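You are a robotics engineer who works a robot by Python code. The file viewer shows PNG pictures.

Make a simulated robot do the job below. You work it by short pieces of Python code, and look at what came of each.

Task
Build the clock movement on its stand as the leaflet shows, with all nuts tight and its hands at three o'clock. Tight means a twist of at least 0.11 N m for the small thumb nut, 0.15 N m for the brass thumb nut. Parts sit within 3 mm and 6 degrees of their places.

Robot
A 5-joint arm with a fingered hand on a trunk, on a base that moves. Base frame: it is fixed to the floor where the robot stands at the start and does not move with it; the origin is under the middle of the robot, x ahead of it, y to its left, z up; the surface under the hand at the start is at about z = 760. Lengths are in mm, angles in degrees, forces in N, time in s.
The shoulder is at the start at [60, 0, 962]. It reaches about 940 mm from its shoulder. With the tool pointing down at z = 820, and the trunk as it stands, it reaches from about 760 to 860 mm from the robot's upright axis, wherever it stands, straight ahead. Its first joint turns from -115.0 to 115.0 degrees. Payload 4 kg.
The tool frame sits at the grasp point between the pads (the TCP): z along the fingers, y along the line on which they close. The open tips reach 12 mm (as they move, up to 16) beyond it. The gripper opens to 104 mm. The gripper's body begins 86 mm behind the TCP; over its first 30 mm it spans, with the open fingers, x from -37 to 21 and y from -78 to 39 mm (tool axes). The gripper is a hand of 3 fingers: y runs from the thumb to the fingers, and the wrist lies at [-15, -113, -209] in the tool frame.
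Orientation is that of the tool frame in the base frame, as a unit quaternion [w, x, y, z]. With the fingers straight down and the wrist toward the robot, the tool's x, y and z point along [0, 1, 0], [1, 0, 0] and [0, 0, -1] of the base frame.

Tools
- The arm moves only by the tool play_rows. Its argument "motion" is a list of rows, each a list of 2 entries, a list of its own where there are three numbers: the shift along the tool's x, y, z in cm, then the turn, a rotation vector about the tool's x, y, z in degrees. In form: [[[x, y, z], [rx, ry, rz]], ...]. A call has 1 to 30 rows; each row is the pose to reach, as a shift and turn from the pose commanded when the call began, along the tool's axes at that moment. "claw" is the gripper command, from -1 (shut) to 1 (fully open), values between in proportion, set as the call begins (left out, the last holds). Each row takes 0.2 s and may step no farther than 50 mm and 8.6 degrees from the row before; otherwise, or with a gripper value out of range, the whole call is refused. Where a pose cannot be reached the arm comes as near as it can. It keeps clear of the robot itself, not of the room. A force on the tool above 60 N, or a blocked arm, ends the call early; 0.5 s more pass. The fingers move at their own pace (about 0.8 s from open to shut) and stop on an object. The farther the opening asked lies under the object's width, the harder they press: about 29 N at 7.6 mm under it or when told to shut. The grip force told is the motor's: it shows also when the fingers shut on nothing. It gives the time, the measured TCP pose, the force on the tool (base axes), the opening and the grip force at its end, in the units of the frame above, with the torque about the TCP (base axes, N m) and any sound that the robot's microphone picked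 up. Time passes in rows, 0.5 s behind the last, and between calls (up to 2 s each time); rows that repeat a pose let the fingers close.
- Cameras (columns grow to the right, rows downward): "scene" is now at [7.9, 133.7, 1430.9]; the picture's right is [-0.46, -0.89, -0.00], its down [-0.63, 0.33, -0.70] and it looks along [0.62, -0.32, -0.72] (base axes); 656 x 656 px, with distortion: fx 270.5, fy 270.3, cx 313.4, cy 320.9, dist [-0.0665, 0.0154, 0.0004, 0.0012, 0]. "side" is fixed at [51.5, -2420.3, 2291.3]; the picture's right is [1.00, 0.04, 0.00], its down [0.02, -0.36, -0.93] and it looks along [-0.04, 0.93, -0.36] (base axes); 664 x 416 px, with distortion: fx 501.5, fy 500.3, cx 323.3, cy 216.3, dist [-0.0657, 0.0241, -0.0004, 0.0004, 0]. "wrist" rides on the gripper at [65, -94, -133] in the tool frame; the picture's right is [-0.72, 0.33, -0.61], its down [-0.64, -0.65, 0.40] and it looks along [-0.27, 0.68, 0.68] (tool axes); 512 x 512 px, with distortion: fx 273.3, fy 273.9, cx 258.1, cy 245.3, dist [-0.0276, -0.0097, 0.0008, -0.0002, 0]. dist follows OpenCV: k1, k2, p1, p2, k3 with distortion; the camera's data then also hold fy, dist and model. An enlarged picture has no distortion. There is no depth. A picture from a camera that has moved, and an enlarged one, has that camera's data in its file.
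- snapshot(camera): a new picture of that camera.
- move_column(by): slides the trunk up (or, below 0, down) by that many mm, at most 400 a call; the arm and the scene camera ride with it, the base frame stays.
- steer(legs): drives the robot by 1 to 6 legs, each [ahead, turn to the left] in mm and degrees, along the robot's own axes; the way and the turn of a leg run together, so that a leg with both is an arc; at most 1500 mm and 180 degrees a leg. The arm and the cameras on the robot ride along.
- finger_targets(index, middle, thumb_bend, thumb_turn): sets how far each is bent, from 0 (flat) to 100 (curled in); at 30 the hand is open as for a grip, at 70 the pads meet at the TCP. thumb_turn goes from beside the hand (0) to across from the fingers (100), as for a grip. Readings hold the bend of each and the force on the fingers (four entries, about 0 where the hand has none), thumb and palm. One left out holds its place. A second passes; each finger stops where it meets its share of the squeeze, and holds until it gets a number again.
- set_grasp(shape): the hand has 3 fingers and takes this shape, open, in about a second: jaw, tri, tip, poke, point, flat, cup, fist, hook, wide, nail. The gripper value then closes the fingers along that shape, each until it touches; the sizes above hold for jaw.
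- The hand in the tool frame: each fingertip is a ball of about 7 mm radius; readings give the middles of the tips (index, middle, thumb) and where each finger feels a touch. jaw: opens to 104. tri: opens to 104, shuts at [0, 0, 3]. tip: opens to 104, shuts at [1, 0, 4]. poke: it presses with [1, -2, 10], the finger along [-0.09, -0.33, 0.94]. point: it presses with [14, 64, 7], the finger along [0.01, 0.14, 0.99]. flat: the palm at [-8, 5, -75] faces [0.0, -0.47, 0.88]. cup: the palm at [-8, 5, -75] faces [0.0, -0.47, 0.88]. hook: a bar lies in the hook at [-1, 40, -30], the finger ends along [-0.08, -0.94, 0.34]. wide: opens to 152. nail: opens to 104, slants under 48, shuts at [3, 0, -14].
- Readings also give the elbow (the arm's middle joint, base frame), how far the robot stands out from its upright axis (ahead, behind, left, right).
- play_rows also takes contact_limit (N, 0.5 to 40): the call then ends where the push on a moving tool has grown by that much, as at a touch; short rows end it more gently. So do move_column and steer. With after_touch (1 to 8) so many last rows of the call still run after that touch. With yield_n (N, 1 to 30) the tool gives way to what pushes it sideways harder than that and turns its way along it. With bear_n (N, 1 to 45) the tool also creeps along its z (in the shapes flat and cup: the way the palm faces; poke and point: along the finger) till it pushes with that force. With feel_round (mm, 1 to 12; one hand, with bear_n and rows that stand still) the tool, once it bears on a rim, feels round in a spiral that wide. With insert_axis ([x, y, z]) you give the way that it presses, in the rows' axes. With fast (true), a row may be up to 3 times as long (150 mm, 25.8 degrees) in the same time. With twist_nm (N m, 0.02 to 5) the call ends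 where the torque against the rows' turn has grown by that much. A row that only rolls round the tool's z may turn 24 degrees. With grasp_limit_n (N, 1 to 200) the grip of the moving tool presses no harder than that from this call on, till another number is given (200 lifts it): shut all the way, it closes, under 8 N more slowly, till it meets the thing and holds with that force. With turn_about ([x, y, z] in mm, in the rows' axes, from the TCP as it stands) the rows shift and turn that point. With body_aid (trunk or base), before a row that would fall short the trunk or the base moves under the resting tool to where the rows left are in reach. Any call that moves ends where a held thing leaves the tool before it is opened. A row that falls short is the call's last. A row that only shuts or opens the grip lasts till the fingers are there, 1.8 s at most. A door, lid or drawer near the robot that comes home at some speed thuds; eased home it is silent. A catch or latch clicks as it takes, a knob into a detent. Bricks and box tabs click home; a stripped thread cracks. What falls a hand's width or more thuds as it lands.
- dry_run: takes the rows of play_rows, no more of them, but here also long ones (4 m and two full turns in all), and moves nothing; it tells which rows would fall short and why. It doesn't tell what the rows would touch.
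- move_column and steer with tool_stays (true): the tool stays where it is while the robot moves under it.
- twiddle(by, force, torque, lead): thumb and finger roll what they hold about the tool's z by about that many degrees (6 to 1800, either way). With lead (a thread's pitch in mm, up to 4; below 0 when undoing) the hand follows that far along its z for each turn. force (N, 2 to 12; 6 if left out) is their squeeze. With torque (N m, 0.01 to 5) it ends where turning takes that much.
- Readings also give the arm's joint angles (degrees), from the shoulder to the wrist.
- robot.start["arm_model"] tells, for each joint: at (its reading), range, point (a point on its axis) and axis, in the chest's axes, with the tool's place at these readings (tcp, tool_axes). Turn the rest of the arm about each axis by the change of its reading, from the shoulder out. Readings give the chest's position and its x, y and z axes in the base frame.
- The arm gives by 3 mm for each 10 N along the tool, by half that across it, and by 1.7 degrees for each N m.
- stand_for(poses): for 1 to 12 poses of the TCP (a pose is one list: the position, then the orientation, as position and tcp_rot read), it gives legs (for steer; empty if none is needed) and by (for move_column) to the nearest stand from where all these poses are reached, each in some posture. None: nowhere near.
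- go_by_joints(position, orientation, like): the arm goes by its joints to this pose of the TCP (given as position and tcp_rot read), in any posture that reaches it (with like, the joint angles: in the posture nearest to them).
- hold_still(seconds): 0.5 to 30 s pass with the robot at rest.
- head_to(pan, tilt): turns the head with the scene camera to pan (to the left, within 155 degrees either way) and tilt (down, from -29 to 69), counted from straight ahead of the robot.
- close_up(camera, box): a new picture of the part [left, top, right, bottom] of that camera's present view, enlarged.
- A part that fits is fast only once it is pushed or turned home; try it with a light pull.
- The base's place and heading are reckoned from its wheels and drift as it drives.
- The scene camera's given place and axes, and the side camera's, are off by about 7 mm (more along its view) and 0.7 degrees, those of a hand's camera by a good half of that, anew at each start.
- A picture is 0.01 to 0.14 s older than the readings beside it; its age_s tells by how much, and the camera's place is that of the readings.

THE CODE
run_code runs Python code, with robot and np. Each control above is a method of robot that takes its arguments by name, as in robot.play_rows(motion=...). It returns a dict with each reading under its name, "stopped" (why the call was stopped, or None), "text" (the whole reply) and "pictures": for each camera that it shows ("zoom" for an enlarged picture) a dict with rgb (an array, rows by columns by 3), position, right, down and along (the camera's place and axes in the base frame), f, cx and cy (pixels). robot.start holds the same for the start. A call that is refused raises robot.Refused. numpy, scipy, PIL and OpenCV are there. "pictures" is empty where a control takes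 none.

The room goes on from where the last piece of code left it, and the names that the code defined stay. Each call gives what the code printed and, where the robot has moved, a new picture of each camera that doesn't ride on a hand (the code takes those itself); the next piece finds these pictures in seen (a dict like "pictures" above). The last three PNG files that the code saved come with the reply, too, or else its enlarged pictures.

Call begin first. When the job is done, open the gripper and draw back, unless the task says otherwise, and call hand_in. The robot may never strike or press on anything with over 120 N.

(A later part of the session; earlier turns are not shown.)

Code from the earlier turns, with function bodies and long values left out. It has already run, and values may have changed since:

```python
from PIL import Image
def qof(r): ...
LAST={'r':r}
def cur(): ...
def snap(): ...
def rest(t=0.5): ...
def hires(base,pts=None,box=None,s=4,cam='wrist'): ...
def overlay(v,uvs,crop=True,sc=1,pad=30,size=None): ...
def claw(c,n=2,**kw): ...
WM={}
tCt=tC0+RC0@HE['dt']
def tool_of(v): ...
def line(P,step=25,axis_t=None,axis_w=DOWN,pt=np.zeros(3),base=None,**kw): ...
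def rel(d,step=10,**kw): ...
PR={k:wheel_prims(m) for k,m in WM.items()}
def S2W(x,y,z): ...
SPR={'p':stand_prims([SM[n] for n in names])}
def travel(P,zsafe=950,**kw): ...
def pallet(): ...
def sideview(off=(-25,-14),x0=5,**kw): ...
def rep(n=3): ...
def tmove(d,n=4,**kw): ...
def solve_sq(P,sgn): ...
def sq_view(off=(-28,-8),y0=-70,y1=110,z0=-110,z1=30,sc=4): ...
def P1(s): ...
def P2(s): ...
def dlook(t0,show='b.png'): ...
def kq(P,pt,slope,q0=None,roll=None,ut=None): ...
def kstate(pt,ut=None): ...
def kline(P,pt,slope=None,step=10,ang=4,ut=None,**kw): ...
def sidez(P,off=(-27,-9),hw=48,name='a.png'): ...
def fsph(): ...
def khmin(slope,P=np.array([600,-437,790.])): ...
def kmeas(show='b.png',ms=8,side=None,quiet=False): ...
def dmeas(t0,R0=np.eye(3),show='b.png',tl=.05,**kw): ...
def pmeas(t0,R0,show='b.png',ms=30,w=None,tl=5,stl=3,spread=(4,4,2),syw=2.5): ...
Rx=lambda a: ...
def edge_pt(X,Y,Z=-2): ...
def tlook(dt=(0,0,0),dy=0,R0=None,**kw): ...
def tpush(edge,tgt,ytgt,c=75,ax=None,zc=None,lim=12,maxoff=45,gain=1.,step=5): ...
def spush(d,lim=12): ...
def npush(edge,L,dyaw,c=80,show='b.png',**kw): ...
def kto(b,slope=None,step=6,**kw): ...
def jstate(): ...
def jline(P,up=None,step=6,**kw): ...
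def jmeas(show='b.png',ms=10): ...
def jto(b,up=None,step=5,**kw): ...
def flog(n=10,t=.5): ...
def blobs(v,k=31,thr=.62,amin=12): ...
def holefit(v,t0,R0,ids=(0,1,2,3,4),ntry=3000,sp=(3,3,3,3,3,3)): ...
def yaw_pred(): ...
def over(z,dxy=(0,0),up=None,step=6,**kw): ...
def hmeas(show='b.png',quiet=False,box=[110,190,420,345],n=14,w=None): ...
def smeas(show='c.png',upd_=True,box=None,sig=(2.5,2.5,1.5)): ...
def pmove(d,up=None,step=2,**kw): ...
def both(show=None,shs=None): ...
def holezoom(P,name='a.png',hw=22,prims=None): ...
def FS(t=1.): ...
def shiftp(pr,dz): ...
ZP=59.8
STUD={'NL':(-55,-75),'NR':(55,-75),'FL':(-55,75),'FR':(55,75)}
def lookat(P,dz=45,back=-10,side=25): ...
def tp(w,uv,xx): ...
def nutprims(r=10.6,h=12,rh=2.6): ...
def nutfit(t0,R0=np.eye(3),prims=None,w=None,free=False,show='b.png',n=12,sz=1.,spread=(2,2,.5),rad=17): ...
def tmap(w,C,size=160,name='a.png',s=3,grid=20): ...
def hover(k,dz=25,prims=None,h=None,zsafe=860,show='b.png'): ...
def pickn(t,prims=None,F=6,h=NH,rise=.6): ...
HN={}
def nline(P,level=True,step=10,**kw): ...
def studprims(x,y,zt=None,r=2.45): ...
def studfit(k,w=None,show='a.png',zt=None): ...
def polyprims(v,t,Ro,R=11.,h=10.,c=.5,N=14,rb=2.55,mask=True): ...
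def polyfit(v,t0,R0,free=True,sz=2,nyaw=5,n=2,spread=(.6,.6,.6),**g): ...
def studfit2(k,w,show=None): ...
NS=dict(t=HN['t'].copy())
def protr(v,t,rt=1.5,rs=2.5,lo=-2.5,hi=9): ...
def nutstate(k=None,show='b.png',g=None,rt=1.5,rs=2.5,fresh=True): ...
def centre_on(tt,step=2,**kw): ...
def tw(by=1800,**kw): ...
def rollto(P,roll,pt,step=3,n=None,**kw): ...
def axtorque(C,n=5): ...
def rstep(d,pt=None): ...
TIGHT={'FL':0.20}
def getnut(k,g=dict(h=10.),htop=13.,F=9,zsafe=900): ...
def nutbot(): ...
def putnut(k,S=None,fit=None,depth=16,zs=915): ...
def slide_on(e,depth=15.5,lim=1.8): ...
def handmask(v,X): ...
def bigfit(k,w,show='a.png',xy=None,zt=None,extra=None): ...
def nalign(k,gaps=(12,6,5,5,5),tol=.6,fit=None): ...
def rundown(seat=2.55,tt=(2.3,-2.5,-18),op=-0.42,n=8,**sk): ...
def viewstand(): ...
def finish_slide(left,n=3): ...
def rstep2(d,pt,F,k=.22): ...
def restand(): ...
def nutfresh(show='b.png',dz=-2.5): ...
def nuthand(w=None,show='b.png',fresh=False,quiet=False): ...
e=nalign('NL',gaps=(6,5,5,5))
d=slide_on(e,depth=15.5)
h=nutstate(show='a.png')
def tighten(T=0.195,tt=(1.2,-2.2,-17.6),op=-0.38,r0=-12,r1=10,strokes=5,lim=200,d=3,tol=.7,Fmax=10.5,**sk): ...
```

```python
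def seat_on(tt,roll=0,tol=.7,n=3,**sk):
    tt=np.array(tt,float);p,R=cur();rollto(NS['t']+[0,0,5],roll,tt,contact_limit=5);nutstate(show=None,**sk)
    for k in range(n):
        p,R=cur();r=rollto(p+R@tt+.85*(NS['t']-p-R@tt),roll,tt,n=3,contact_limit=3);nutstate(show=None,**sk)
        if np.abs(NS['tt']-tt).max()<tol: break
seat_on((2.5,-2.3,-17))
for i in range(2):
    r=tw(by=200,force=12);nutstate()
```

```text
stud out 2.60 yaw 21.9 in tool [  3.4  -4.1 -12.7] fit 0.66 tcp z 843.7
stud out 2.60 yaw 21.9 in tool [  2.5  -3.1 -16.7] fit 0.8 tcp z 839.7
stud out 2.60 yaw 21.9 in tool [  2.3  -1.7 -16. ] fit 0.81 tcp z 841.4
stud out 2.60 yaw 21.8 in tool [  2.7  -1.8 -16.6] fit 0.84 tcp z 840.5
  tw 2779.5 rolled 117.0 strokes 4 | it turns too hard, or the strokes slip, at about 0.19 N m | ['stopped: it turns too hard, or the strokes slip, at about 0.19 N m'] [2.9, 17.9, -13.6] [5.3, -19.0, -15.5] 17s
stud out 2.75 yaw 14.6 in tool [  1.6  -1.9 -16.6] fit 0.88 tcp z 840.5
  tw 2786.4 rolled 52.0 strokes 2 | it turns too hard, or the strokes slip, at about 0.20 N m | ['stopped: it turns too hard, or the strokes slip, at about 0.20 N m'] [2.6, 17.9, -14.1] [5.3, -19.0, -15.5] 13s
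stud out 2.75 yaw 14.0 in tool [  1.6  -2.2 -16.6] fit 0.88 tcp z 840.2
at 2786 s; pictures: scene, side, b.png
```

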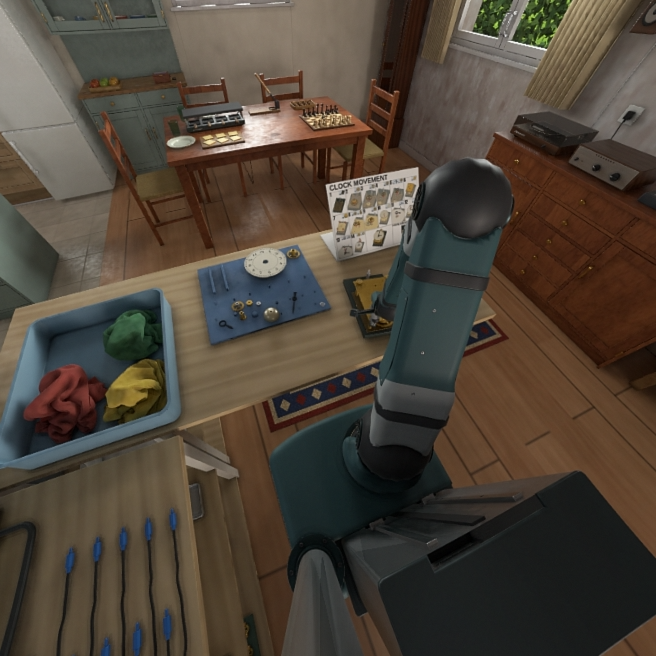

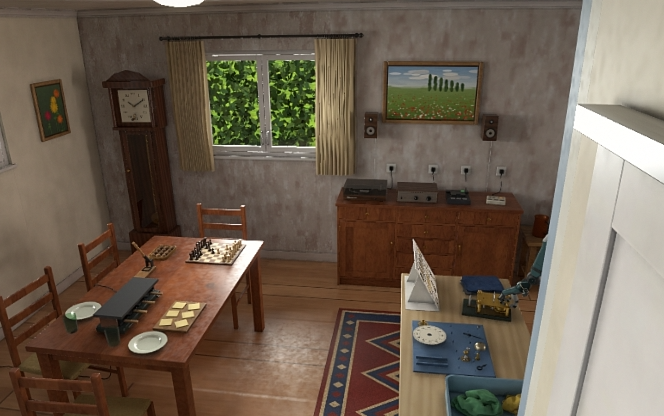

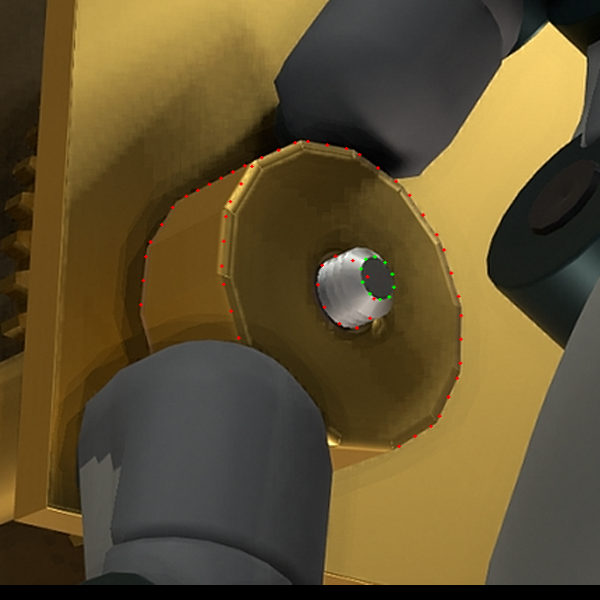

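```python
print(tighten(T=0.185,tt=(2.2,-1.6,-16.6),r0=-9,r1=15,strokes=1,lim=22,Fmax=11))
```

```text
stud out 2.65 yaw 14.1 in tool [  3.1  -1.6 -14.8] fit 0.79 tcp z 842.0
stud out 2.70 yaw 14.0 in tool [  2.   -0.4 -15.5] fit 0.8 tcp z 841.7
stud out 2.65 yaw 14.1 in tool [  1.9  -0.3 -16.4] fit 0.85 tcp z 840.2
stud out 2.70 yaw 14.0 in tool [  1.3  -1.7 -17.3] fit 0.85 tcp z 840.2
  closed Mz -0.140 [-3.2 -5.6  3.1] | stud out 2.70 yaw 15.6 in tool [  2.   -1.5 -17.2] fit 0.73 tcp z 840.6
  roll -6.7 Mz -0.082 F [-1.4 -5.5  0.9] 20.3 21.3  | stud out 2.70 yaw 16.0 in tool [  1.8  -1.3 -17.1] fit 0.76 tcp z 840.4
  roll -3.4 Mz -0.057 F [-1.2 -4.5  0.6] 19.9 20.4  | stud out 2.75 yaw 16.4 in tool [  1.5  -1.2 -17.5] fit 0.77 tcp z 839.3
  roll -0.8 Mz -0.004 F [-3.9 -4.1 -0.6] 22.3 20.0  | stud out 2.70 yaw 16.4 in tool [  1.5  -0.6 -17.4] fit 0.8 tcp z 839.8
  roll 2.2 Mz 0.016 F [-3.8 -3.4 -0.2] 21.4 19.2  | stud out 2.75 yaw 16.5 in tool [  1.2  -0.5 -17.7] fit 0.76 tcp z 839.7
  roll 5.4 Mz 0.096 F [-5.7 -8.8  0.3] 22.2 21.0  | stud out 2.75 yaw 15.7 in tool [  1.   -1.  -17.7] fit 0.7 tcp z 839.7
  roll 8.2 Mz 0.125 F [ -8.4 -12.6   1.7] 24.6 23.4  | stud out 2.75 yaw 15.6 in tool [  1.2  -1.  -17.8] fit 0.65 tcp z 839.4
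stud out 2.70 yaw 15.6 in tool [  2.3  -1.3 -17.9] fit 0.74 tcp z 839.5
(0, np.float64(0.125))
at 2813 s; pictures: scene, side, b.png
```

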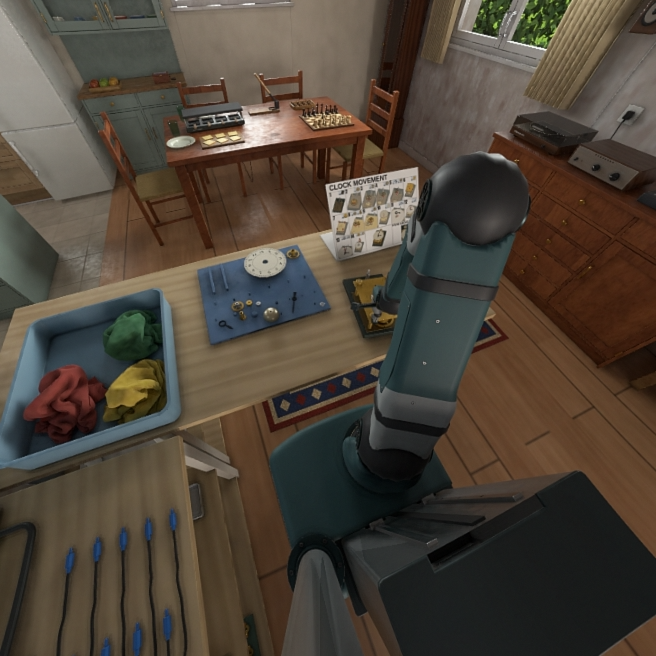

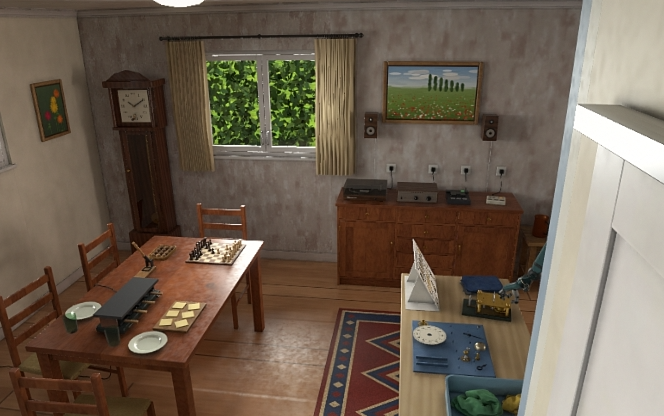

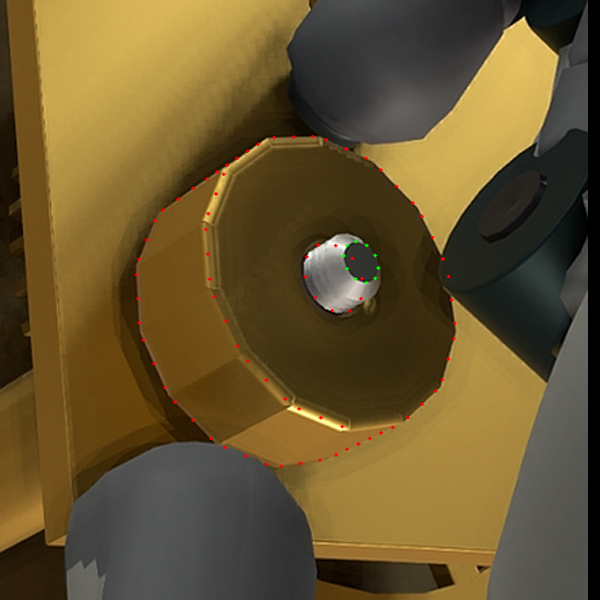

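```python
def retight(P,n=3,tt=(2.4,-2.2,-16.9),op=-0.4,zs=905,**sk):
    NS['t']=np.array(P,float);p,R=cur()
    if np.hypot(*(p[:2]-P[:2]))>15: line([p[0],p[1],max(p[2],zs)],step=15);line([P[0],P[1],zs],step=20)
    claw(op,3);line(NS['t']+[0,0,20],pt=np.array(tt),step=8,contact_limit=3);nutstate(show=None,**sk)
    if NS['score']<.55: print('bad fit');return
    seat_on(tt,**sk)
    for i in range(n):
        r=tw(by=200,force=12);nutstate(**sk)
    claw(op,3);rel([0,0,28],contact_limit=5)
retight(NS['t'].copy(),n=2)
restand()
for k in('NR','FR','FL'):
    print(k);retight(S2W(*STUD[k],ZP+13.3)-[0,0,1.],n=2,zs=915)
```

```text
stud out 2.75 yaw 15.8 in tool [ 1.5 -0.2  4.4] fit 0.72 tcp z 861.6
stud out 2.65 yaw 15.6 in tool [  2.7  -1.4 -13.4] fit 0.75 tcp z 843.2
stud out 2.65 yaw 15.6 in tool [  1.9  -3.4 -15.6] fit 0.81 tcp z 842.8
stud out 2.65 yaw 15.5 in tool [  2.   -2.5 -17.3] fit 0.85 tcp z 839.6
  tw 2825.4 rolled 46.0 strokes 2 | it turns too hard, or the strokes slip, at about 0.19 N m | ['stopped: it turns too hard, or the strokes slip, at about 0.19 N m'] [3.2, 16.8, -14.2] [4.2, -19.1, -14.9] 20s
stud out 2.65 yaw 14.4 in tool [  1.6  -2.3 -17.9] fit 0.83 tcp z 839.7
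  tw 2832.7 rolled 43.0 strokes 2 | it turns too hard, or the strokes slip, at about 0.23 N m | ['stopped: it turns too hard, or the strokes slip, at about 0.23 N m'] [1.9, 18.0, -13.6] [5.5, -19.0, -15.1] 17s
stud out 2.65 yaw 12.8 in tool [  1.7  -2.4 -18.1] fit 0.85 tcp z 839.3
coarse [-1.98  2.8  -0.74] -0.179320032851777 0.78
stand [950.1   19.67 785.66] 82.58937300730186 0.86 0.25
stand moved [-0.5  0.7  1.9] -0.06
NR
stud out 2.60 yaw 9.0 in tool [ 3.  -2.8  2.6] fit 0.63 tcp z 860.3
stud out 2.65 yaw 9.3 in tool [  1.7  -3.  -12.6] fit 0.64 tcp z 844.9
stud out 2.65 yaw 9.1 in tool [  1.2  -2.2 -17.1] fit 0.74 tcp z 839.1
stud out 2.65 yaw 9.2 in tool [  1.9  -2.1 -16.3] fit 0.76 tcp z 841.3
  tw 2855.7 rolled 75.0 strokes 3 | it turns too hard, or the strokes slip, at about 0.20 N m | ['stopped: it turns too hard, or the strokes slip, at about 0.20 N m'] [2.6, 18.3, -13.2] [4.1, -18.6, -15.6] 14s
stud out 2.75 yaw 12.1 in tool [  0.9  -1.4 -15.8] fit 0.69 tcp z 841.5
  tw 2863.0 rolled 41.0 strokes 2 | it turns too hard, or the strokes slip, at about 0.19 N m | ['stopped: it turns too hard, or the strokes slip, at about 0.19 N m'] [2.4, 17.3, -12.9] [4.3, -18.3, -15.4] 11s
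stud out 2.75 yaw 10.8 in tool [  1.   -1.6 -16.1] fit 0.68 tcp z 841.4
FR
stud out 2.65 yaw 12.0 in tool [ 3.1 -1.6  3. ] fit 0.74 tcp z 860.1
stud out 2.65 yaw 12.0 in tool [  1.   -4.1 -10.1] fit 0.85 tcp z 847.5
stud out 2.65 yaw 12.0 in tool [  2.4  -3.  -15.5] fit 0.76 tcp z 840.9
stud out 2.65 yaw 12.1 in tool [  2.4  -0.7 -18. ] fit 0.7 tcp z 838.5
stud out 2.70 yaw 12.1 in tool [  3.1  -1.8 -18.8] fit 0.73 tcp z 837.8
  tw 2883.2 rolled 41.0 strokes 2 | it turns too hard, or the strokes slip, at about 0.47 N m | ['stopped: it turns too hard, or the strokes slip, at about 0.47 N m'] [3.0, 16.4, -13.1] [3.8, -19.1, -15.0] 15s
stud out 2.65 yaw 5.1 in tool [  0.8  -1.6 -18.3] fit 0.72 tcp z 839.7
  tw 2890.1 rolled 48.0 strokes 2 | it turns too hard, or the strokes slip, at about 0.53 N m | ['stopped: it turns too hard, or the strokes slip, at about 0.53 N m'] [2.0, 21.5, -13.2] [5.1, -19.2, -14.1] 18s
stud out 2.70 yaw 2.4 in tool [  2.7  -2.1 -18.6] fit 0.77 tcp z 838.3
FL
stud out 2.65 yaw 4.5 in tool [ 2.6 -1.   3.6] fit 0.54 tcp z 858.8
bad fit
at 2899 s; pictures: scene, side, c.png, b.png
```

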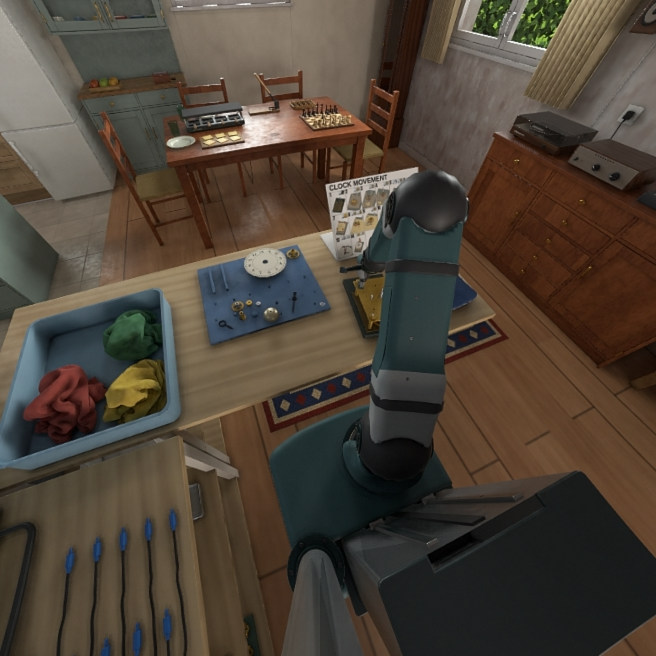

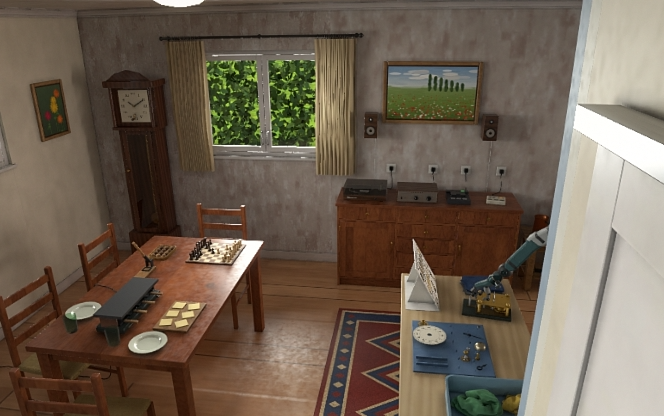

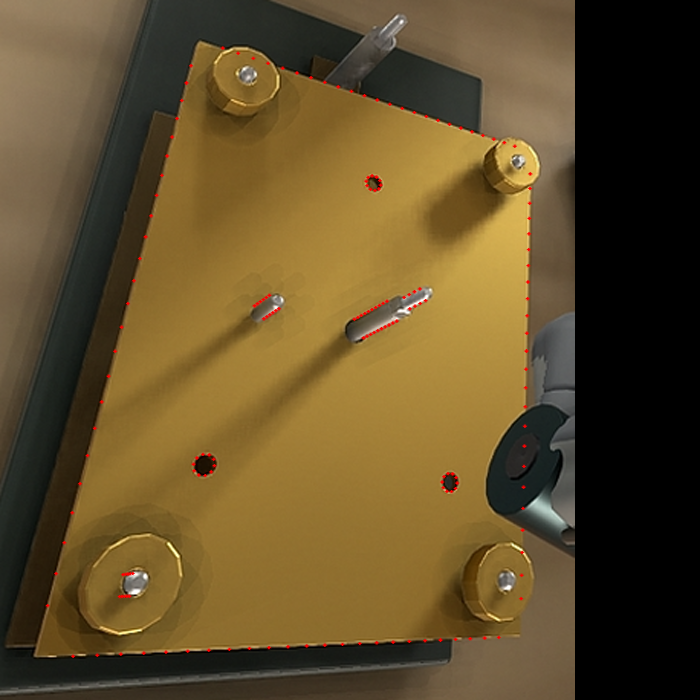

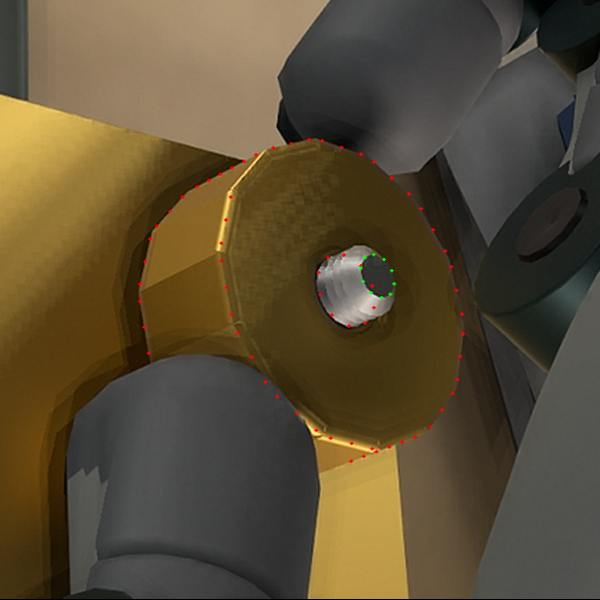

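```python
seat_on((2.4,-2.2,-16.7))
for i in range(3):
    r=tw(by=200,force=12);nutstate()
claw(-0.4,3);rel([0,0,28],contact_limit=5)
print({k:WM[k] for k in WM if k in('minw','cannon','hourw')});print({k:PR[k] for k in PR if k in('minw','cannon','hourw')})
```

```text
stud out 2.65 yaw 1.3 in tool [  1.9  -2.  -11.7] fit 0.62 tcp z 844.7
stud out 2.65 yaw 1.6 in tool [  2.2  -2.3 -15.7] fit 0.81 tcp z 840.8
stud out 2.70 yaw 0.7 in tool [  2.2  -2.8 -16.2] fit 0.8 tcp z 840.8
  tw 2909.6 rolled 44.0 strokes 2 | it turns too hard, or the strokes slip, at about 0.13 N m | ['stopped: it turns too hard, or the strokes slip, at about 0.13 N m'] [1.7, 18.8, -12.8] [3.2, -20.6, -15.0] 12s
stud out 2.70 yaw 0.9 in tool [  1.4  -2.9 -15.7] fit 0.81 tcp z 840.7
  tw 2916.9 rolled 42.0 strokes 2 | it turns too hard, or the strokes slip, at about 0.21 N m | ['stopped: it turns too hard, or the strokes slip, at about 0.21 N m'] [3.3, 19.7, -13.4] [4.3, -19.3, -14.7] 11s
stud out 2.70 yaw 24.5 in tool [  1.4  -2.6 -16.3] fit 0.83 tcp z 840.1
  tw 2924.2 rolled 47.0 strokes 2 | it turns too hard, or the strokes slip, at about 0.17 N m | ['stopped: it turns too hard, or the strokes slip, at about 0.17 N m'] [2.0, 17.2, -13.1] [4.7, -19.2, -15.2] 13s
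stud out 2.70 yaw 23.3 in tool [  0.9  -2.5 -15.9] fit 0.85 tcp z 840.5
{'minw': array([  5.73,   2.89, -14.43,  15.8 ]), 'cannon': array([  6.13,   3.88, -26.52,   9.87])}
{'minw': [('circ', 0, 0, 0, np.float64(5.734686259492365), 20), ('circ', 0, 0, 0, np.float64(2.8885790678412913), 14), ('cyl', 0, 0, np.float64(5.734686259492365), np.float64(-12.432568927306232), -1.5, 8), ('circ', 0, 0, np.float64(-14.432568927306232), np.float64(15.801934370189874), 48)], 'cannon': [('circ', 0, 0, 0, np.float64(6.129745805832945), 20), ('circ', 0, 0, 0, np.float64(3.884107531617511), 14), ('cyl', 0, 0, np.float64(6.129745805832945), np.float64(-24.524246047169083), -1.5, 8), ('circ', 0, 0, np.float64(-26.524246047169083), np.float64(9.872897245126136), 48)]}
at 2927 s; pictures: scene, side, b.png
```

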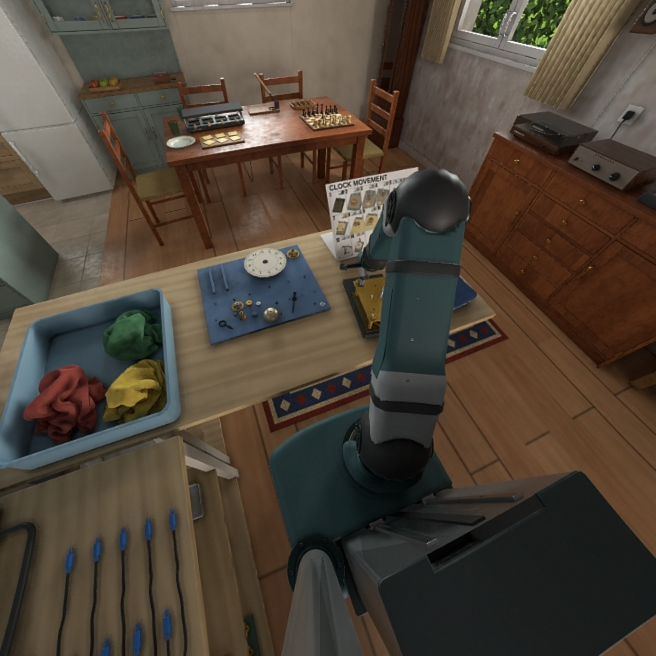

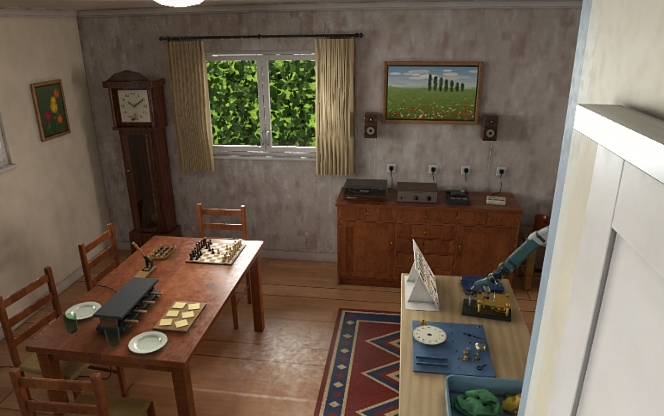

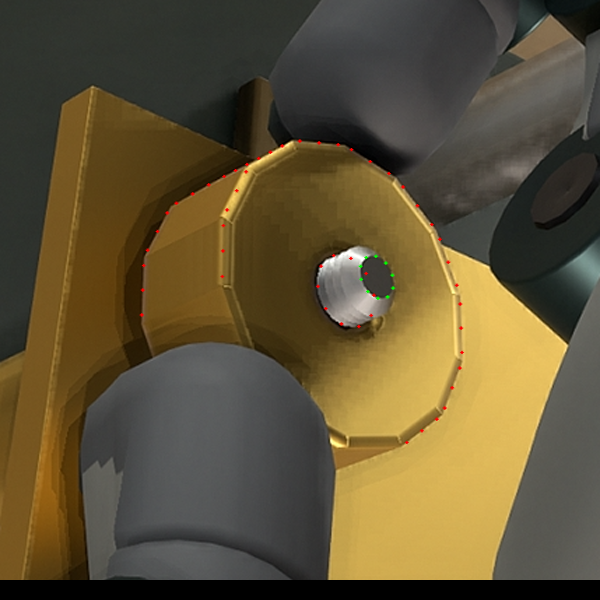

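```python
SPR['p']=[p for p in SPR['p'] if not(p[0]=='cyl' and abs(p[1])==55)]
travel([800,120,930],zsafe=960)
w=snap();Image.fromarray(w['rgb']).resize((800,800)).save('c.png')
import os;print([f for f in os.listdir('.') if 'leaf' in f])
```

```text
['leafL0.jpg', 'leafL2.jpg', 'leafL1.jpg', 'leafR1.jpg', 'leafR0.jpg', 'leafR2.jpg']
at 2930 s; pictures: scene, side, c.png
```

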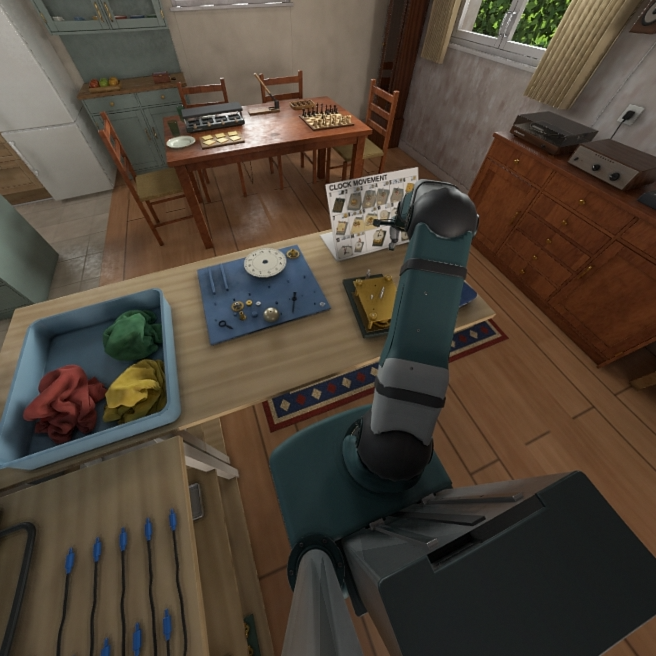

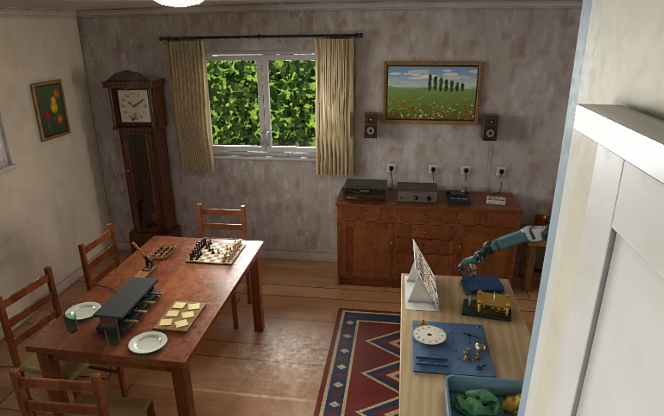

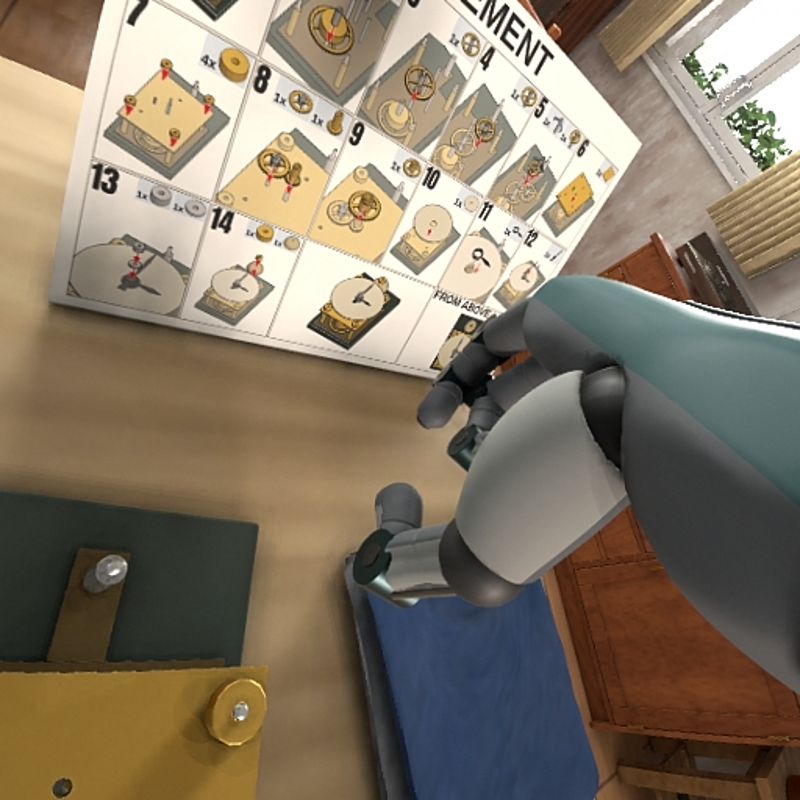

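View /workdir/runs/start0

```text
1.2G	/workdir/runs/start0
340K	/workdir/runs/start0/a.png
340K	/workdir/runs/start0/b.png
740K	/workdir/runs/start0/c.png
92K	/workdir/runs/start0/leafL0.jpg
96K	/workdir/runs/start0/leafL1.jpg
76K	/workdir/runs/start0/leafL2.jpg
100K	/workdir/runs/start0/leafR0.jpg
84K	/workdir/runs/start0/leafR1.jpg
56K	/workdir/runs/start0/leafR2.jpg
4.0K	/workdir/runs/start0/now.json
903M	/workdir/runs/start0/pics
4.0K	/workdir/runs/start0/pics/000_scene.json
596K	/workdir/runs/start0/pics/000_scene.png
4.0K	/workdir/runs/start0/pics/000_side.json
388K	/workdir/runs/start0/pics/000_side.png
4.0K	/workdir/runs/start0/pics/000_wrist.json
348K	/workdir/runs/start0/pics/000_wrist.png
4.0K	/workdir/runs/start0/pics/001_scene.json
596K	/workdir/runs/start0/pics/001_scene.png
4.0K	/workdir/runs/start0/pics/001_side.json
388K	/workdir/runs/start0/pics/001_side.png
4.0K	/workdir/runs/start0/pics/002_zoom.json
544K	/workdir/runs/start0/pics/002_zoom.png
4.0K	/workdir/runs/start0/pics/003_zoom.json
460K	/workdir/runs/start0/pics/003_zoom.png
4.0K	/workdir/runs/start0/pics/004_zoom.json
388K	/workdir/runs/start0/pics/004_zoom.png
4.0K	/workdir/runs/start0/pics/006_scene.json
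592K	/workdir/runs/start0/pics/006_scene.png
4.0K	/workdir/runs/start0/pics/008_scene.json
584K	/workdir/runs/start0/pics/008_scene.png
4.0K	/workdir/runs/start0/pics/010_scene.json
556K	/workdir/runs/start0/pics/010_scene.png
4.0K	/workdir/runs/start0/pics/012_scene.json
592K	/workdir/runs/start0/pics/012_scene.png
4.0K	/workdir/runs/start0/pics/013_scene.json
592K	/workdir/runs/start0/pics/013_scene.png
4.0K	/workdir/runs/start0/pics/013_side.json
388K	/workdir/runs/start0/pics/013_side.png
4.0K	/workdir/runs/start0/pics/023_scene.json
596K	/workdir/runs/start0/pics/023_scene.png
4.0K	/workdir/runs/start0/pics/023_side.json
388K	/workdir/runs/start0/pics/023_side.png
4.0K	/workdir/runs/start0/pics/028_scene.json
588K	/workdir/runs/start0/pics/028_scene.png
4.0K	/workdir/runs/start0/pics/028_side.json
388K	/workdir/runs/start0/pics/028_side.png
4.0K	/workdir/runs/start0/pics/030_scene.json
564K	/workdir/runs/start0/pics/030_scene.png
4.0K	/workdir/runs/start0/pics/030_side.json
388K	/workdir/runs/start0/pics/030_side.png
4.0K	/workdir/runs/start0/pics/033_scene.json
580K	/workdir/runs/start0/pics/033_scene.png
4.0K	/workdir/runs/start0/pics/033_side.json
388K	/workdir/runs/start0/pics/033_side.png
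4.0K	/workdir/runs/start0/pics/036_scene.json
588K	/workdir/runs/start0/pics/036_scene.png
4.0K	/workdir/runs/start0/pics/036_side.json
388K	/workdir/runs/start0/pics/036_side.png
4.0K	/workdir/runs/start0/pics/038_wrist.json
384K	/workdir/runs/start0/pics/038_wrist.png
4.0K	/workdir/runs/start0/pics/039_scene.json
584K	/workdir/runs/start0/pics/039_scene.png
4.0K	/workdir/runs/start0/pics/040_zoom.json
532K	/workdir/runs/start0/pics/040_zoom.png
4.0K	/workdir/runs/start0/pics/041_scene.json
584K	/workdir/runs/start0/pics/041_scene.png
4.0K	/workdir/runs/start0/pics/041_side.json
388K	/workdir/runs/start0/pics/041_side.png
4.0K	/workdir/runs/start0/pics/043_wrist.json
396K	/workdir/runs/start0/pics/043_wrist.png
4.0K	/workdir/runs/start0/pics/044_scene.json
580K	/workdir/runs/start0/pics/044_scene.png
4.0K	/workdir/runs/start0/pics/044_side.json
388K	/workdir/runs/start0/pics/044_side.png
4.0K	/workdir/runs/start0/pics/046_wrist.json
396K	/workdir/runs/start0/pics/046_wrist.png
4.0K	/workdir/runs/start0/pics/047_scene.json
584K	/workdir/runs/start0/pics/047_scene.png
4.0K	/workdir/runs/start0/pics/047_side.json
388K	/workdir/runs/start0/pics/047_side.png
4.0K	/workdir/runs/start0/pics/048_zoom.json
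388K	/workdir/runs/start0/pics/048_zoom.png
4.0K	/workdir/runs/start0/pics/049_zoom.json
392K	/workdir/runs/start0/pics/049_zoom.png
4.0K	/workdir/runs/start0/pics/050_zoom.json
376K	/workdir/runs/start0/pics/050_zoom.png
4.0K	/workdir/runs/start0/pics/051_zoom.json
384K	/workdir/runs/start0/pics/051_zoom.png
4.0K	/workdir/runs/start0/pics/052_zoom.json
376K	/workdir/runs/start0/pics/052_zoom.png
4.0K	/workdir/runs/start0/pics/053_zoom.json
364K	/workdir/runs/start0/pics/053_zoom.png
4.0K	/workdir/runs/start0/pics/054_zoom.json
332K	/workdir/runs/start0/pics/054_zoom.png
4.0K	/workdir/runs/start0/pics/055_zoom.json
328K	/workdir/runs/start0/pics/055_zoom.png
4.0K	/workdir/runs/start0/pics/056_zoom.json
348K	/workdir/runs/start0/pics/056_zoom.png
4.0K	/workdir/runs/start0/pics/058_wrist.json
392K	/workdir/runs/start0/pics/058_wrist.png
4.0K	/workdir/runs/start0/pics/059_zoom.json
368K	/workdir/runs/start0/pics/059_zoom.png
4.0K	/workdir/runs/start0/pics/060_zoom.json
380K	/workdir/runs/start0/pics/060_zoom.png
4.0K	/workdir/runs/start0/pics/061_zoom.json
388K	/workdir/runs/start0/pics/061_zoom.png
4.0K	/workdir/runs/start0/pics/062_zoom.json
372K	/workdir/runs/start0/pics/062_zoom.png
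4.0K	/workdir/runs/start0/pics/063_zoom.json
384K	/workdir/runs/start0/pics/063_zoom.png
4.0K	/workdir/runs/start0/pics/064_zoom.json
380K	/workdir/runs/start0/pics/064_zoom.png
4.0K	/workdir/runs/start0/pics/065_zoom.json
348K	/workdir/runs/start0/pics/065_zoom.png
4.0K	/workdir/runs/start0/pics/066_zoom.json
352K	/workdir/runs/start0/pics/066_zoom.png
4.0K	/workdir/runs/start0/pics/067_zoom.json
340K	/workdir/runs/start0/pics/067_zoom.png
4.0K	/workdir/runs/start0/pics/068_scene.json
580K	/workdir/runs/start0/pics/068_scene.png
4.0K	/workdir/runs/start0/pics/068_side.json
388K	/workdir/runs/start0/pics/068_side.png
4.0K	/workdir/runs/start0/pics/070_scene.json
604K	/workdir/runs/start0/pics/070_scene.png
4.0K	/workdir/runs/start0/pics/070_side.json
388K	/workdir/runs/start0/pics/070_side.png
4.0K	/workdir/runs/start0/pics/077_scene.json
580K	/workdir/runs/start0/pics/077_scene.png
4.0K	/workdir/runs/start0/pics/077_side.json
388K	/workdir/runs/start0/pics/077_side.png
4.0K	/workdir/runs/start0/pics/080_wrist.json
384K	/workdir/runs/start0/pics/080_wrist.png
4.0K	/workdir/runs/start0/pics/081_scene.json
580K	/workdir/runs/start0/pics/081_scene.png
4.0K	/workdir/runs/start0/pics/081_side.json
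388K	/workdir/runs/start0/pics/081_side.png
4.0K	/workdir/runs/start0/pics/083_wrist.json
396K	/workdir/runs/start0/pics/083_wrist.png
4.0K	/workdir/runs/start0/pics/085_wrist.json
392K	/workdir/runs/start0/pics/085_wrist.png
4.0K	/workdir/runs/start0/pics/087_wrist.json
392K	/workdir/runs/start0/pics/087_wrist.png
4.0K	/workdir/runs/start0/pics/088_wrist.json
396K	/workdir/runs/start0/pics/088_wrist.png
4.0K	/workdir/runs/start0/pics/089_zoom.json
320K	/workdir/runs/start0/pics/089_zoom.png
4.0K	/workdir/runs/start0/pics/090_zoom.json
332K	/workdir/runs/start0/pics/090_zoom.png
4.0K	/workdir/runs/start0/pics/091_zoom.json
356K	/workdir/runs/start0/pics/091_zoom.png
4.0K	/workdir/runs/start0/pics/092_zoom.json
340K	/workdir/runs/start0/pics/092_zoom.png
4.0K	/workdir/runs/start0/pics/093_zoom.json
324K	/workdir/runs/start0/pics/093_zoom.png
4.0K	/workdir/runs/start0/pics/094_zoom.json
316K	/workdir/runs/start0/pics/094_zoom.png
4.0K	/workdir/runs/start0/pics/095_scene.json
580K	/workdir/runs/start0/pics/095_scene.png
4.0K	/workdir/runs/start0/pics/095_side.json
388K	/workdir/runs/start0/pics/095_side.png
4.0K	/workdir/runs/start0/pics/098_wrist.json
396K	/workdir/runs/start0/pics/098_wrist.png
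4.0K	/workdir/runs/start0/pics/099_zoom.json
368K	/workdir/runs/start0/pics/099_zoom.png
4.0K	/workdir/runs/start0/pics/1000_zoom.json
320K	/workdir/runs/start0/pics/1000_zoom.png
4.0K	/workdir/runs/start0/pics/1003_wrist.json
392K	/workdir/runs/start0/pics/1003_wrist.png
4.0K	/workdir/runs/start0/pics/1004_zoom.json
328K	/workdir/runs/start0/pics/1004_zoom.png
4.0K	/workdir/runs/start0/pics/1005_scene.json
588K	/workdir/runs/start0/pics/1005_scene.png
4.0K	/workdir/runs/start0/pics/1005_side.json
388K	/workdir/runs/start0/pics/1005_side.png
4.0K	/workdir/runs/start0/pics/1006_wrist.json
392K	/workdir/runs/start0/pics/1006_wrist.png
4.0K	/workdir/runs/start0/pics/1007_zoom.json
< truncated lines 180-4744 >
4.0K	/workdir/runs/start0/pics/865_wrist.json
392K	/workdir/runs/start0/pics/865_wrist.png
4.0K	/workdir/runs/start0/pics/866_zoom.json
404K	/workdir/runs/start0/pics/866_zoom.png
4.0K	/workdir/runs/start0/pics/867_zoom.json
356K	/workdir/runs/start0/pics/867_zoom.png
4.0K	/workdir/runs/start0/pics/868_zoom.json
340K	/workdir/runs/start0/pics/868_zoom.png
4.0K	/workdir/runs/start0/pics/869_zoom.json
332K	/workdir/runs/start0/pics/869_zoom.png
4.0K	/workdir/runs/start0/pics/871_wrist.json
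396K	/workdir/runs/start0/pics/871_wrist.png
4.0K	/workdir/runs/start0/pics/872_zoom.json
404K	/workdir/runs/start0/pics/872_zoom.png
4.0K	/workdir/runs/start0/pics/873_zoom.json
356K	/workdir/runs/start0/pics/873_zoom.png
4.0K	/workdir/runs/start0/pics/874_zoom.json
344K	/workdir/runs/start0/pics/874_zoom.png
4.0K	/workdir/runs/start0/pics/875_zoom.json
340K	/workdir/runs/start0/pics/875_zoom.png
4.0K	/workdir/runs/start0/pics/879_wrist.json
388K	/workdir/runs/start0/pics/879_wrist.png
4.0K	/workdir/runs/start0/pics/880_zoom.json
352K	/workdir/runs/start0/pics/880_zoom.png
4.0K	/workdir/runs/start0/pics/881_zoom.json
368K	/workdir/runs/start0/pics/881_zoom.png
4.0K	/workdir/runs/start0/pics/882_zoom.json
324K	/workdir/runs/start0/pics/882_zoom.png
4.0K	/workdir/runs/start0/pics/883_scene.json
580K	/workdir/runs/start0/pics/883_scene.png
4.0K	/workdir/runs/start0/pics/883_side.json
388K	/workdir/runs/start0/pics/883_side.png
4.0K	/workdir/runs/start0/pics/891_wrist.json
376K	/workdir/runs/start0/pics/891_wrist.png
4.0K	/workdir/runs/start0/pics/892_zoom.json
312K	/workdir/runs/start0/pics/892_zoom.png
4.0K	/workdir/runs/start0/pics/893_wrist.json
368K	/workdir/runs/start0/pics/893_wrist.png
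4.0K	/workdir/runs/start0/pics/894_zoom.json
312K	/workdir/runs/start0/pics/894_zoom.png
4.0K	/workdir/runs/start0/pics/896_wrist.json
372K	/workdir/runs/start0/pics/896_wrist.png
4.0K	/workdir/runs/start0/pics/897_zoom.json
324K	/workdir/runs/start0/pics/897_zoom.png
4.0K	/workdir/runs/start0/pics/899_wrist.json
368K	/workdir/runs/start0/pics/899_wrist.png
4.0K	/workdir/runs/start0/pics/900_zoom.json
320K	/workdir/runs/start0/pics/900_zoom.png
4.0K	/workdir/runs/start0/pics/902_wrist.json
372K	/workdir/runs/start0/pics/902_wrist.png
4.0K	/workdir/runs/start0/pics/903_zoom.json
320K	/workdir/runs/start0/pics/903_zoom.png
4.0K	/workdir/runs/start0/pics/905_wrist.json
372K	/workdir/runs/start0/pics/905_wrist.png
4.0K	/workdir/runs/start0/pics/906_zoom.json
324K	/workdir/runs/start0/pics/906_zoom.png
4.0K	/workdir/runs/start0/pics/908_wrist.json
360K	/workdir/runs/start0/pics/908_wrist.png
4.0K	/workdir/runs/start0/pics/909_zoom.json
312K	/workdir/runs/start0/pics/909_zoom.png
4.0K	/workdir/runs/start0/pics/911_wrist.json
360K	/workdir/runs/start0/pics/911_wrist.png
4.0K	/workdir/runs/start0/pics/912_zoom.json
312K	/workdir/runs/start0/pics/912_zoom.png
4.0K	/workdir/runs/start0/pics/914_wrist.json
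364K	/workdir/runs/start0/pics/914_wrist.png
4.0K	/workdir/runs/start0/pics/915_zoom.json
328K	/workdir/runs/start0/pics/915_zoom.png
4.0K	/workdir/runs/start0/pics/917_wrist.json
368K	/workdir/runs/start0/pics/917_wrist.png
4.0K	/workdir/runs/start0/pics/918_zoom.json
320K	/workdir/runs/start0/pics/918_zoom.png
4.0K	/workdir/runs/start0/pics/920_scene.json
584K	/workdir/runs/start0/pics/920_scene.png
4.0K	/workdir/runs/start0/pics/920_side.json
384K	/workdir/runs/start0/pics/920_side.png
4.0K	/workdir/runs/start0/pics/922_wrist.json
360K	/workdir/runs/start0/pics/922_wrist.png
4.0K	/workdir/runs/start0/pics/923_zoom.json
312K	/workdir/runs/start0/pics/923_zoom.png
4.0K	/workdir/runs/start0/pics/926_wrist.json
372K	/workdir/runs/start0/pics/926_wrist.png
4.0K	/workdir/runs/start0/pics/927_zoom.json
312K	/workdir/runs/start0/pics/927_zoom.png
4.0K	/workdir/runs/start0/pics/930_wrist.json
368K	/workdir/runs/start0/pics/930_wrist.png
4.0K	/workdir/runs/start0/pics/931_zoom.json
316K	/workdir/runs/start0/pics/931_zoom.png
4.0K	/workdir/runs/start0/pics/932_scene.json
584K	/workdir/runs/start0/pics/932_scene.png
4.0K	/workdir/runs/start0/pics/932_side.json
388K	/workdir/runs/start0/pics/932_side.png
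4.0K	/workdir/runs/start0/pics/934_wrist.json
376K	/workdir/runs/start0/pics/934_wrist.png
4.0K	/workdir/runs/start0/pics/935_zoom.json
312K	/workdir/runs/start0/pics/935_zoom.png
4.0K	/workdir/runs/start0/pics/937_wrist.json
368K	/workdir/runs/start0/pics/937_wrist.png
4.0K	/workdir/runs/start0/pics/938_zoom.json
308K	/workdir/runs/start0/pics/938_zoom.png
4.0K	/workdir/runs/start0/pics/939_scene.json
584K	/workdir/runs/start0/pics/939_scene.png
4.0K	/workdir/runs/start0/pics/939_side.json
388K	/workdir/runs/start0/pics/939_side.png
4.0K	/workdir/runs/start0/pics/952_wrist.json
400K	/workdir/runs/start0/pics/952_wrist.png
4.0K	/workdir/runs/start0/pics/953_zoom.json
352K	/workdir/runs/start0/pics/953_zoom.png
4.0K	/workdir/runs/start0/pics/954_scene.json
588K	/workdir/runs/start0/pics/954_scene.png
4.0K	/workdir/runs/start0/pics/954_side.json
388K	/workdir/runs/start0/pics/954_side.png
4.0K	/workdir/runs/start0/pics/957_wrist.json
376K	/workdir/runs/start0/pics/957_wrist.png
4.0K	/workdir/runs/start0/pics/958_zoom.json
312K	/workdir/runs/start0/pics/958_zoom.png
4.0K	/workdir/runs/start0/pics/959_wrist.json
368K	/workdir/runs/start0/pics/959_wrist.png
4.0K	/workdir/runs/start0/pics/960_zoom.json
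312K	/workdir/runs/start0/pics/960_zoom.png
4.0K	/workdir/runs/start0/pics/962_wrist.json
368K	/workdir/runs/start0/pics/962_wrist.png
4.0K	/workdir/runs/start0/pics/963_zoom.json
312K	/workdir/runs/start0/pics/963_zoom.png
4.0K	/workdir/runs/start0/pics/965_wrist.json
368K	/workdir/runs/start0/pics/965_wrist.png
4.0K	/workdir/runs/start0/pics/966_zoom.json
308K	/workdir/runs/start0/pics/966_zoom.png
4.0K	/workdir/runs/start0/pics/968_wrist.json
372K	/workdir/runs/start0/pics/968_wrist.png
4.0K	/workdir/runs/start0/pics/969_zoom.json
320K	/workdir/runs/start0/pics/969_zoom.png
4.0K	/workdir/runs/start0/pics/971_wrist.json
364K	/workdir/runs/start0/pics/971_wrist.png
4.0K	/workdir/runs/start0/pics/972_zoom.json
324K	/workdir/runs/start0/pics/972_zoom.png
4.0K	/workdir/runs/start0/pics/974_wrist.json
372K	/workdir/runs/start0/pics/974_wrist.png
4.0K	/workdir/runs/start0/pics/975_zoom.json
320K	/workdir/runs/start0/pics/975_zoom.png
4.0K	/workdir/runs/start0/pics/977_wrist.json
372K	/workdir/runs/start0/pics/977_wrist.png
4.0K	/workdir/runs/start0/pics/978_zoom.json
332K	/workdir/runs/start0/pics/978_zoom.png
4.0K	/workdir/runs/start0/pics/980_wrist.json
364K	/workdir/runs/start0/pics/980_wrist.png
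4.0K	/workdir/runs/start0/pics/981_zoom.json
316K	/workdir/runs/start0/pics/981_zoom.png
4.0K	/workdir/runs/start0/pics/984_wrist.json
368K	/workdir/runs/start0/pics/984_wrist.png
4.0K	/workdir/runs/start0/pics/985_zoom.json
312K	/workdir/runs/start0/pics/985_zoom.png
4.0K	/workdir/runs/start0/pics/986_scene.json
588K	/workdir/runs/start0/pics/986_scene.png
4.0K	/workdir/runs/start0/pics/986_side.json
388K	/workdir/runs/start0/pics/986_side.png
4.0K	/workdir/runs/start0/pics/988_wrist.json
368K	/workdir/runs/start0/pics/988_wrist.png
4.0K	/workdir/runs/start0/pics/989_zoom.json
316K	/workdir/runs/start0/pics/989_zoom.png
4.0K	/workdir/runs/start0/pics/990_scene.json
588K	/workdir/runs/start0/pics/990_scene.png
4.0K	/workdir/runs/start0/pics/990_side.json
388K	/workdir/runs/start0/pics/990_side.png
4.0K	/workdir/runs/start0/pics/991_wrist.json
364K	/workdir/runs/start0/pics/991_wrist.png
4.0K	/workdir/runs/start0/pics/992_zoom.json
316K	/workdir/runs/start0/pics/992_zoom.png
4.0K	/workdir/runs/start0/pics/994_wrist.json
364K	/workdir/runs/start0/pics/994_wrist.png
4.0K	/workdir/runs/start0/pics/995_zoom.json
316K	/workdir/runs/start0/pics/995_zoom.png
4.0K	/workdir/runs/start0/pics/996_scene.json
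588K	/workdir/runs/start0/pics/996_scene.png
4.0K	/workdir/runs/start0/pics/996_side.json
388K	/workdir/runs/start0/pics/996_side.png
4.0K	/workdir/runs/start0/pics/999_wrist.json
376K	/workdir/runs/start0/pics/999_wrist.png
0	/workdir/runs/start0/printed.txt
```

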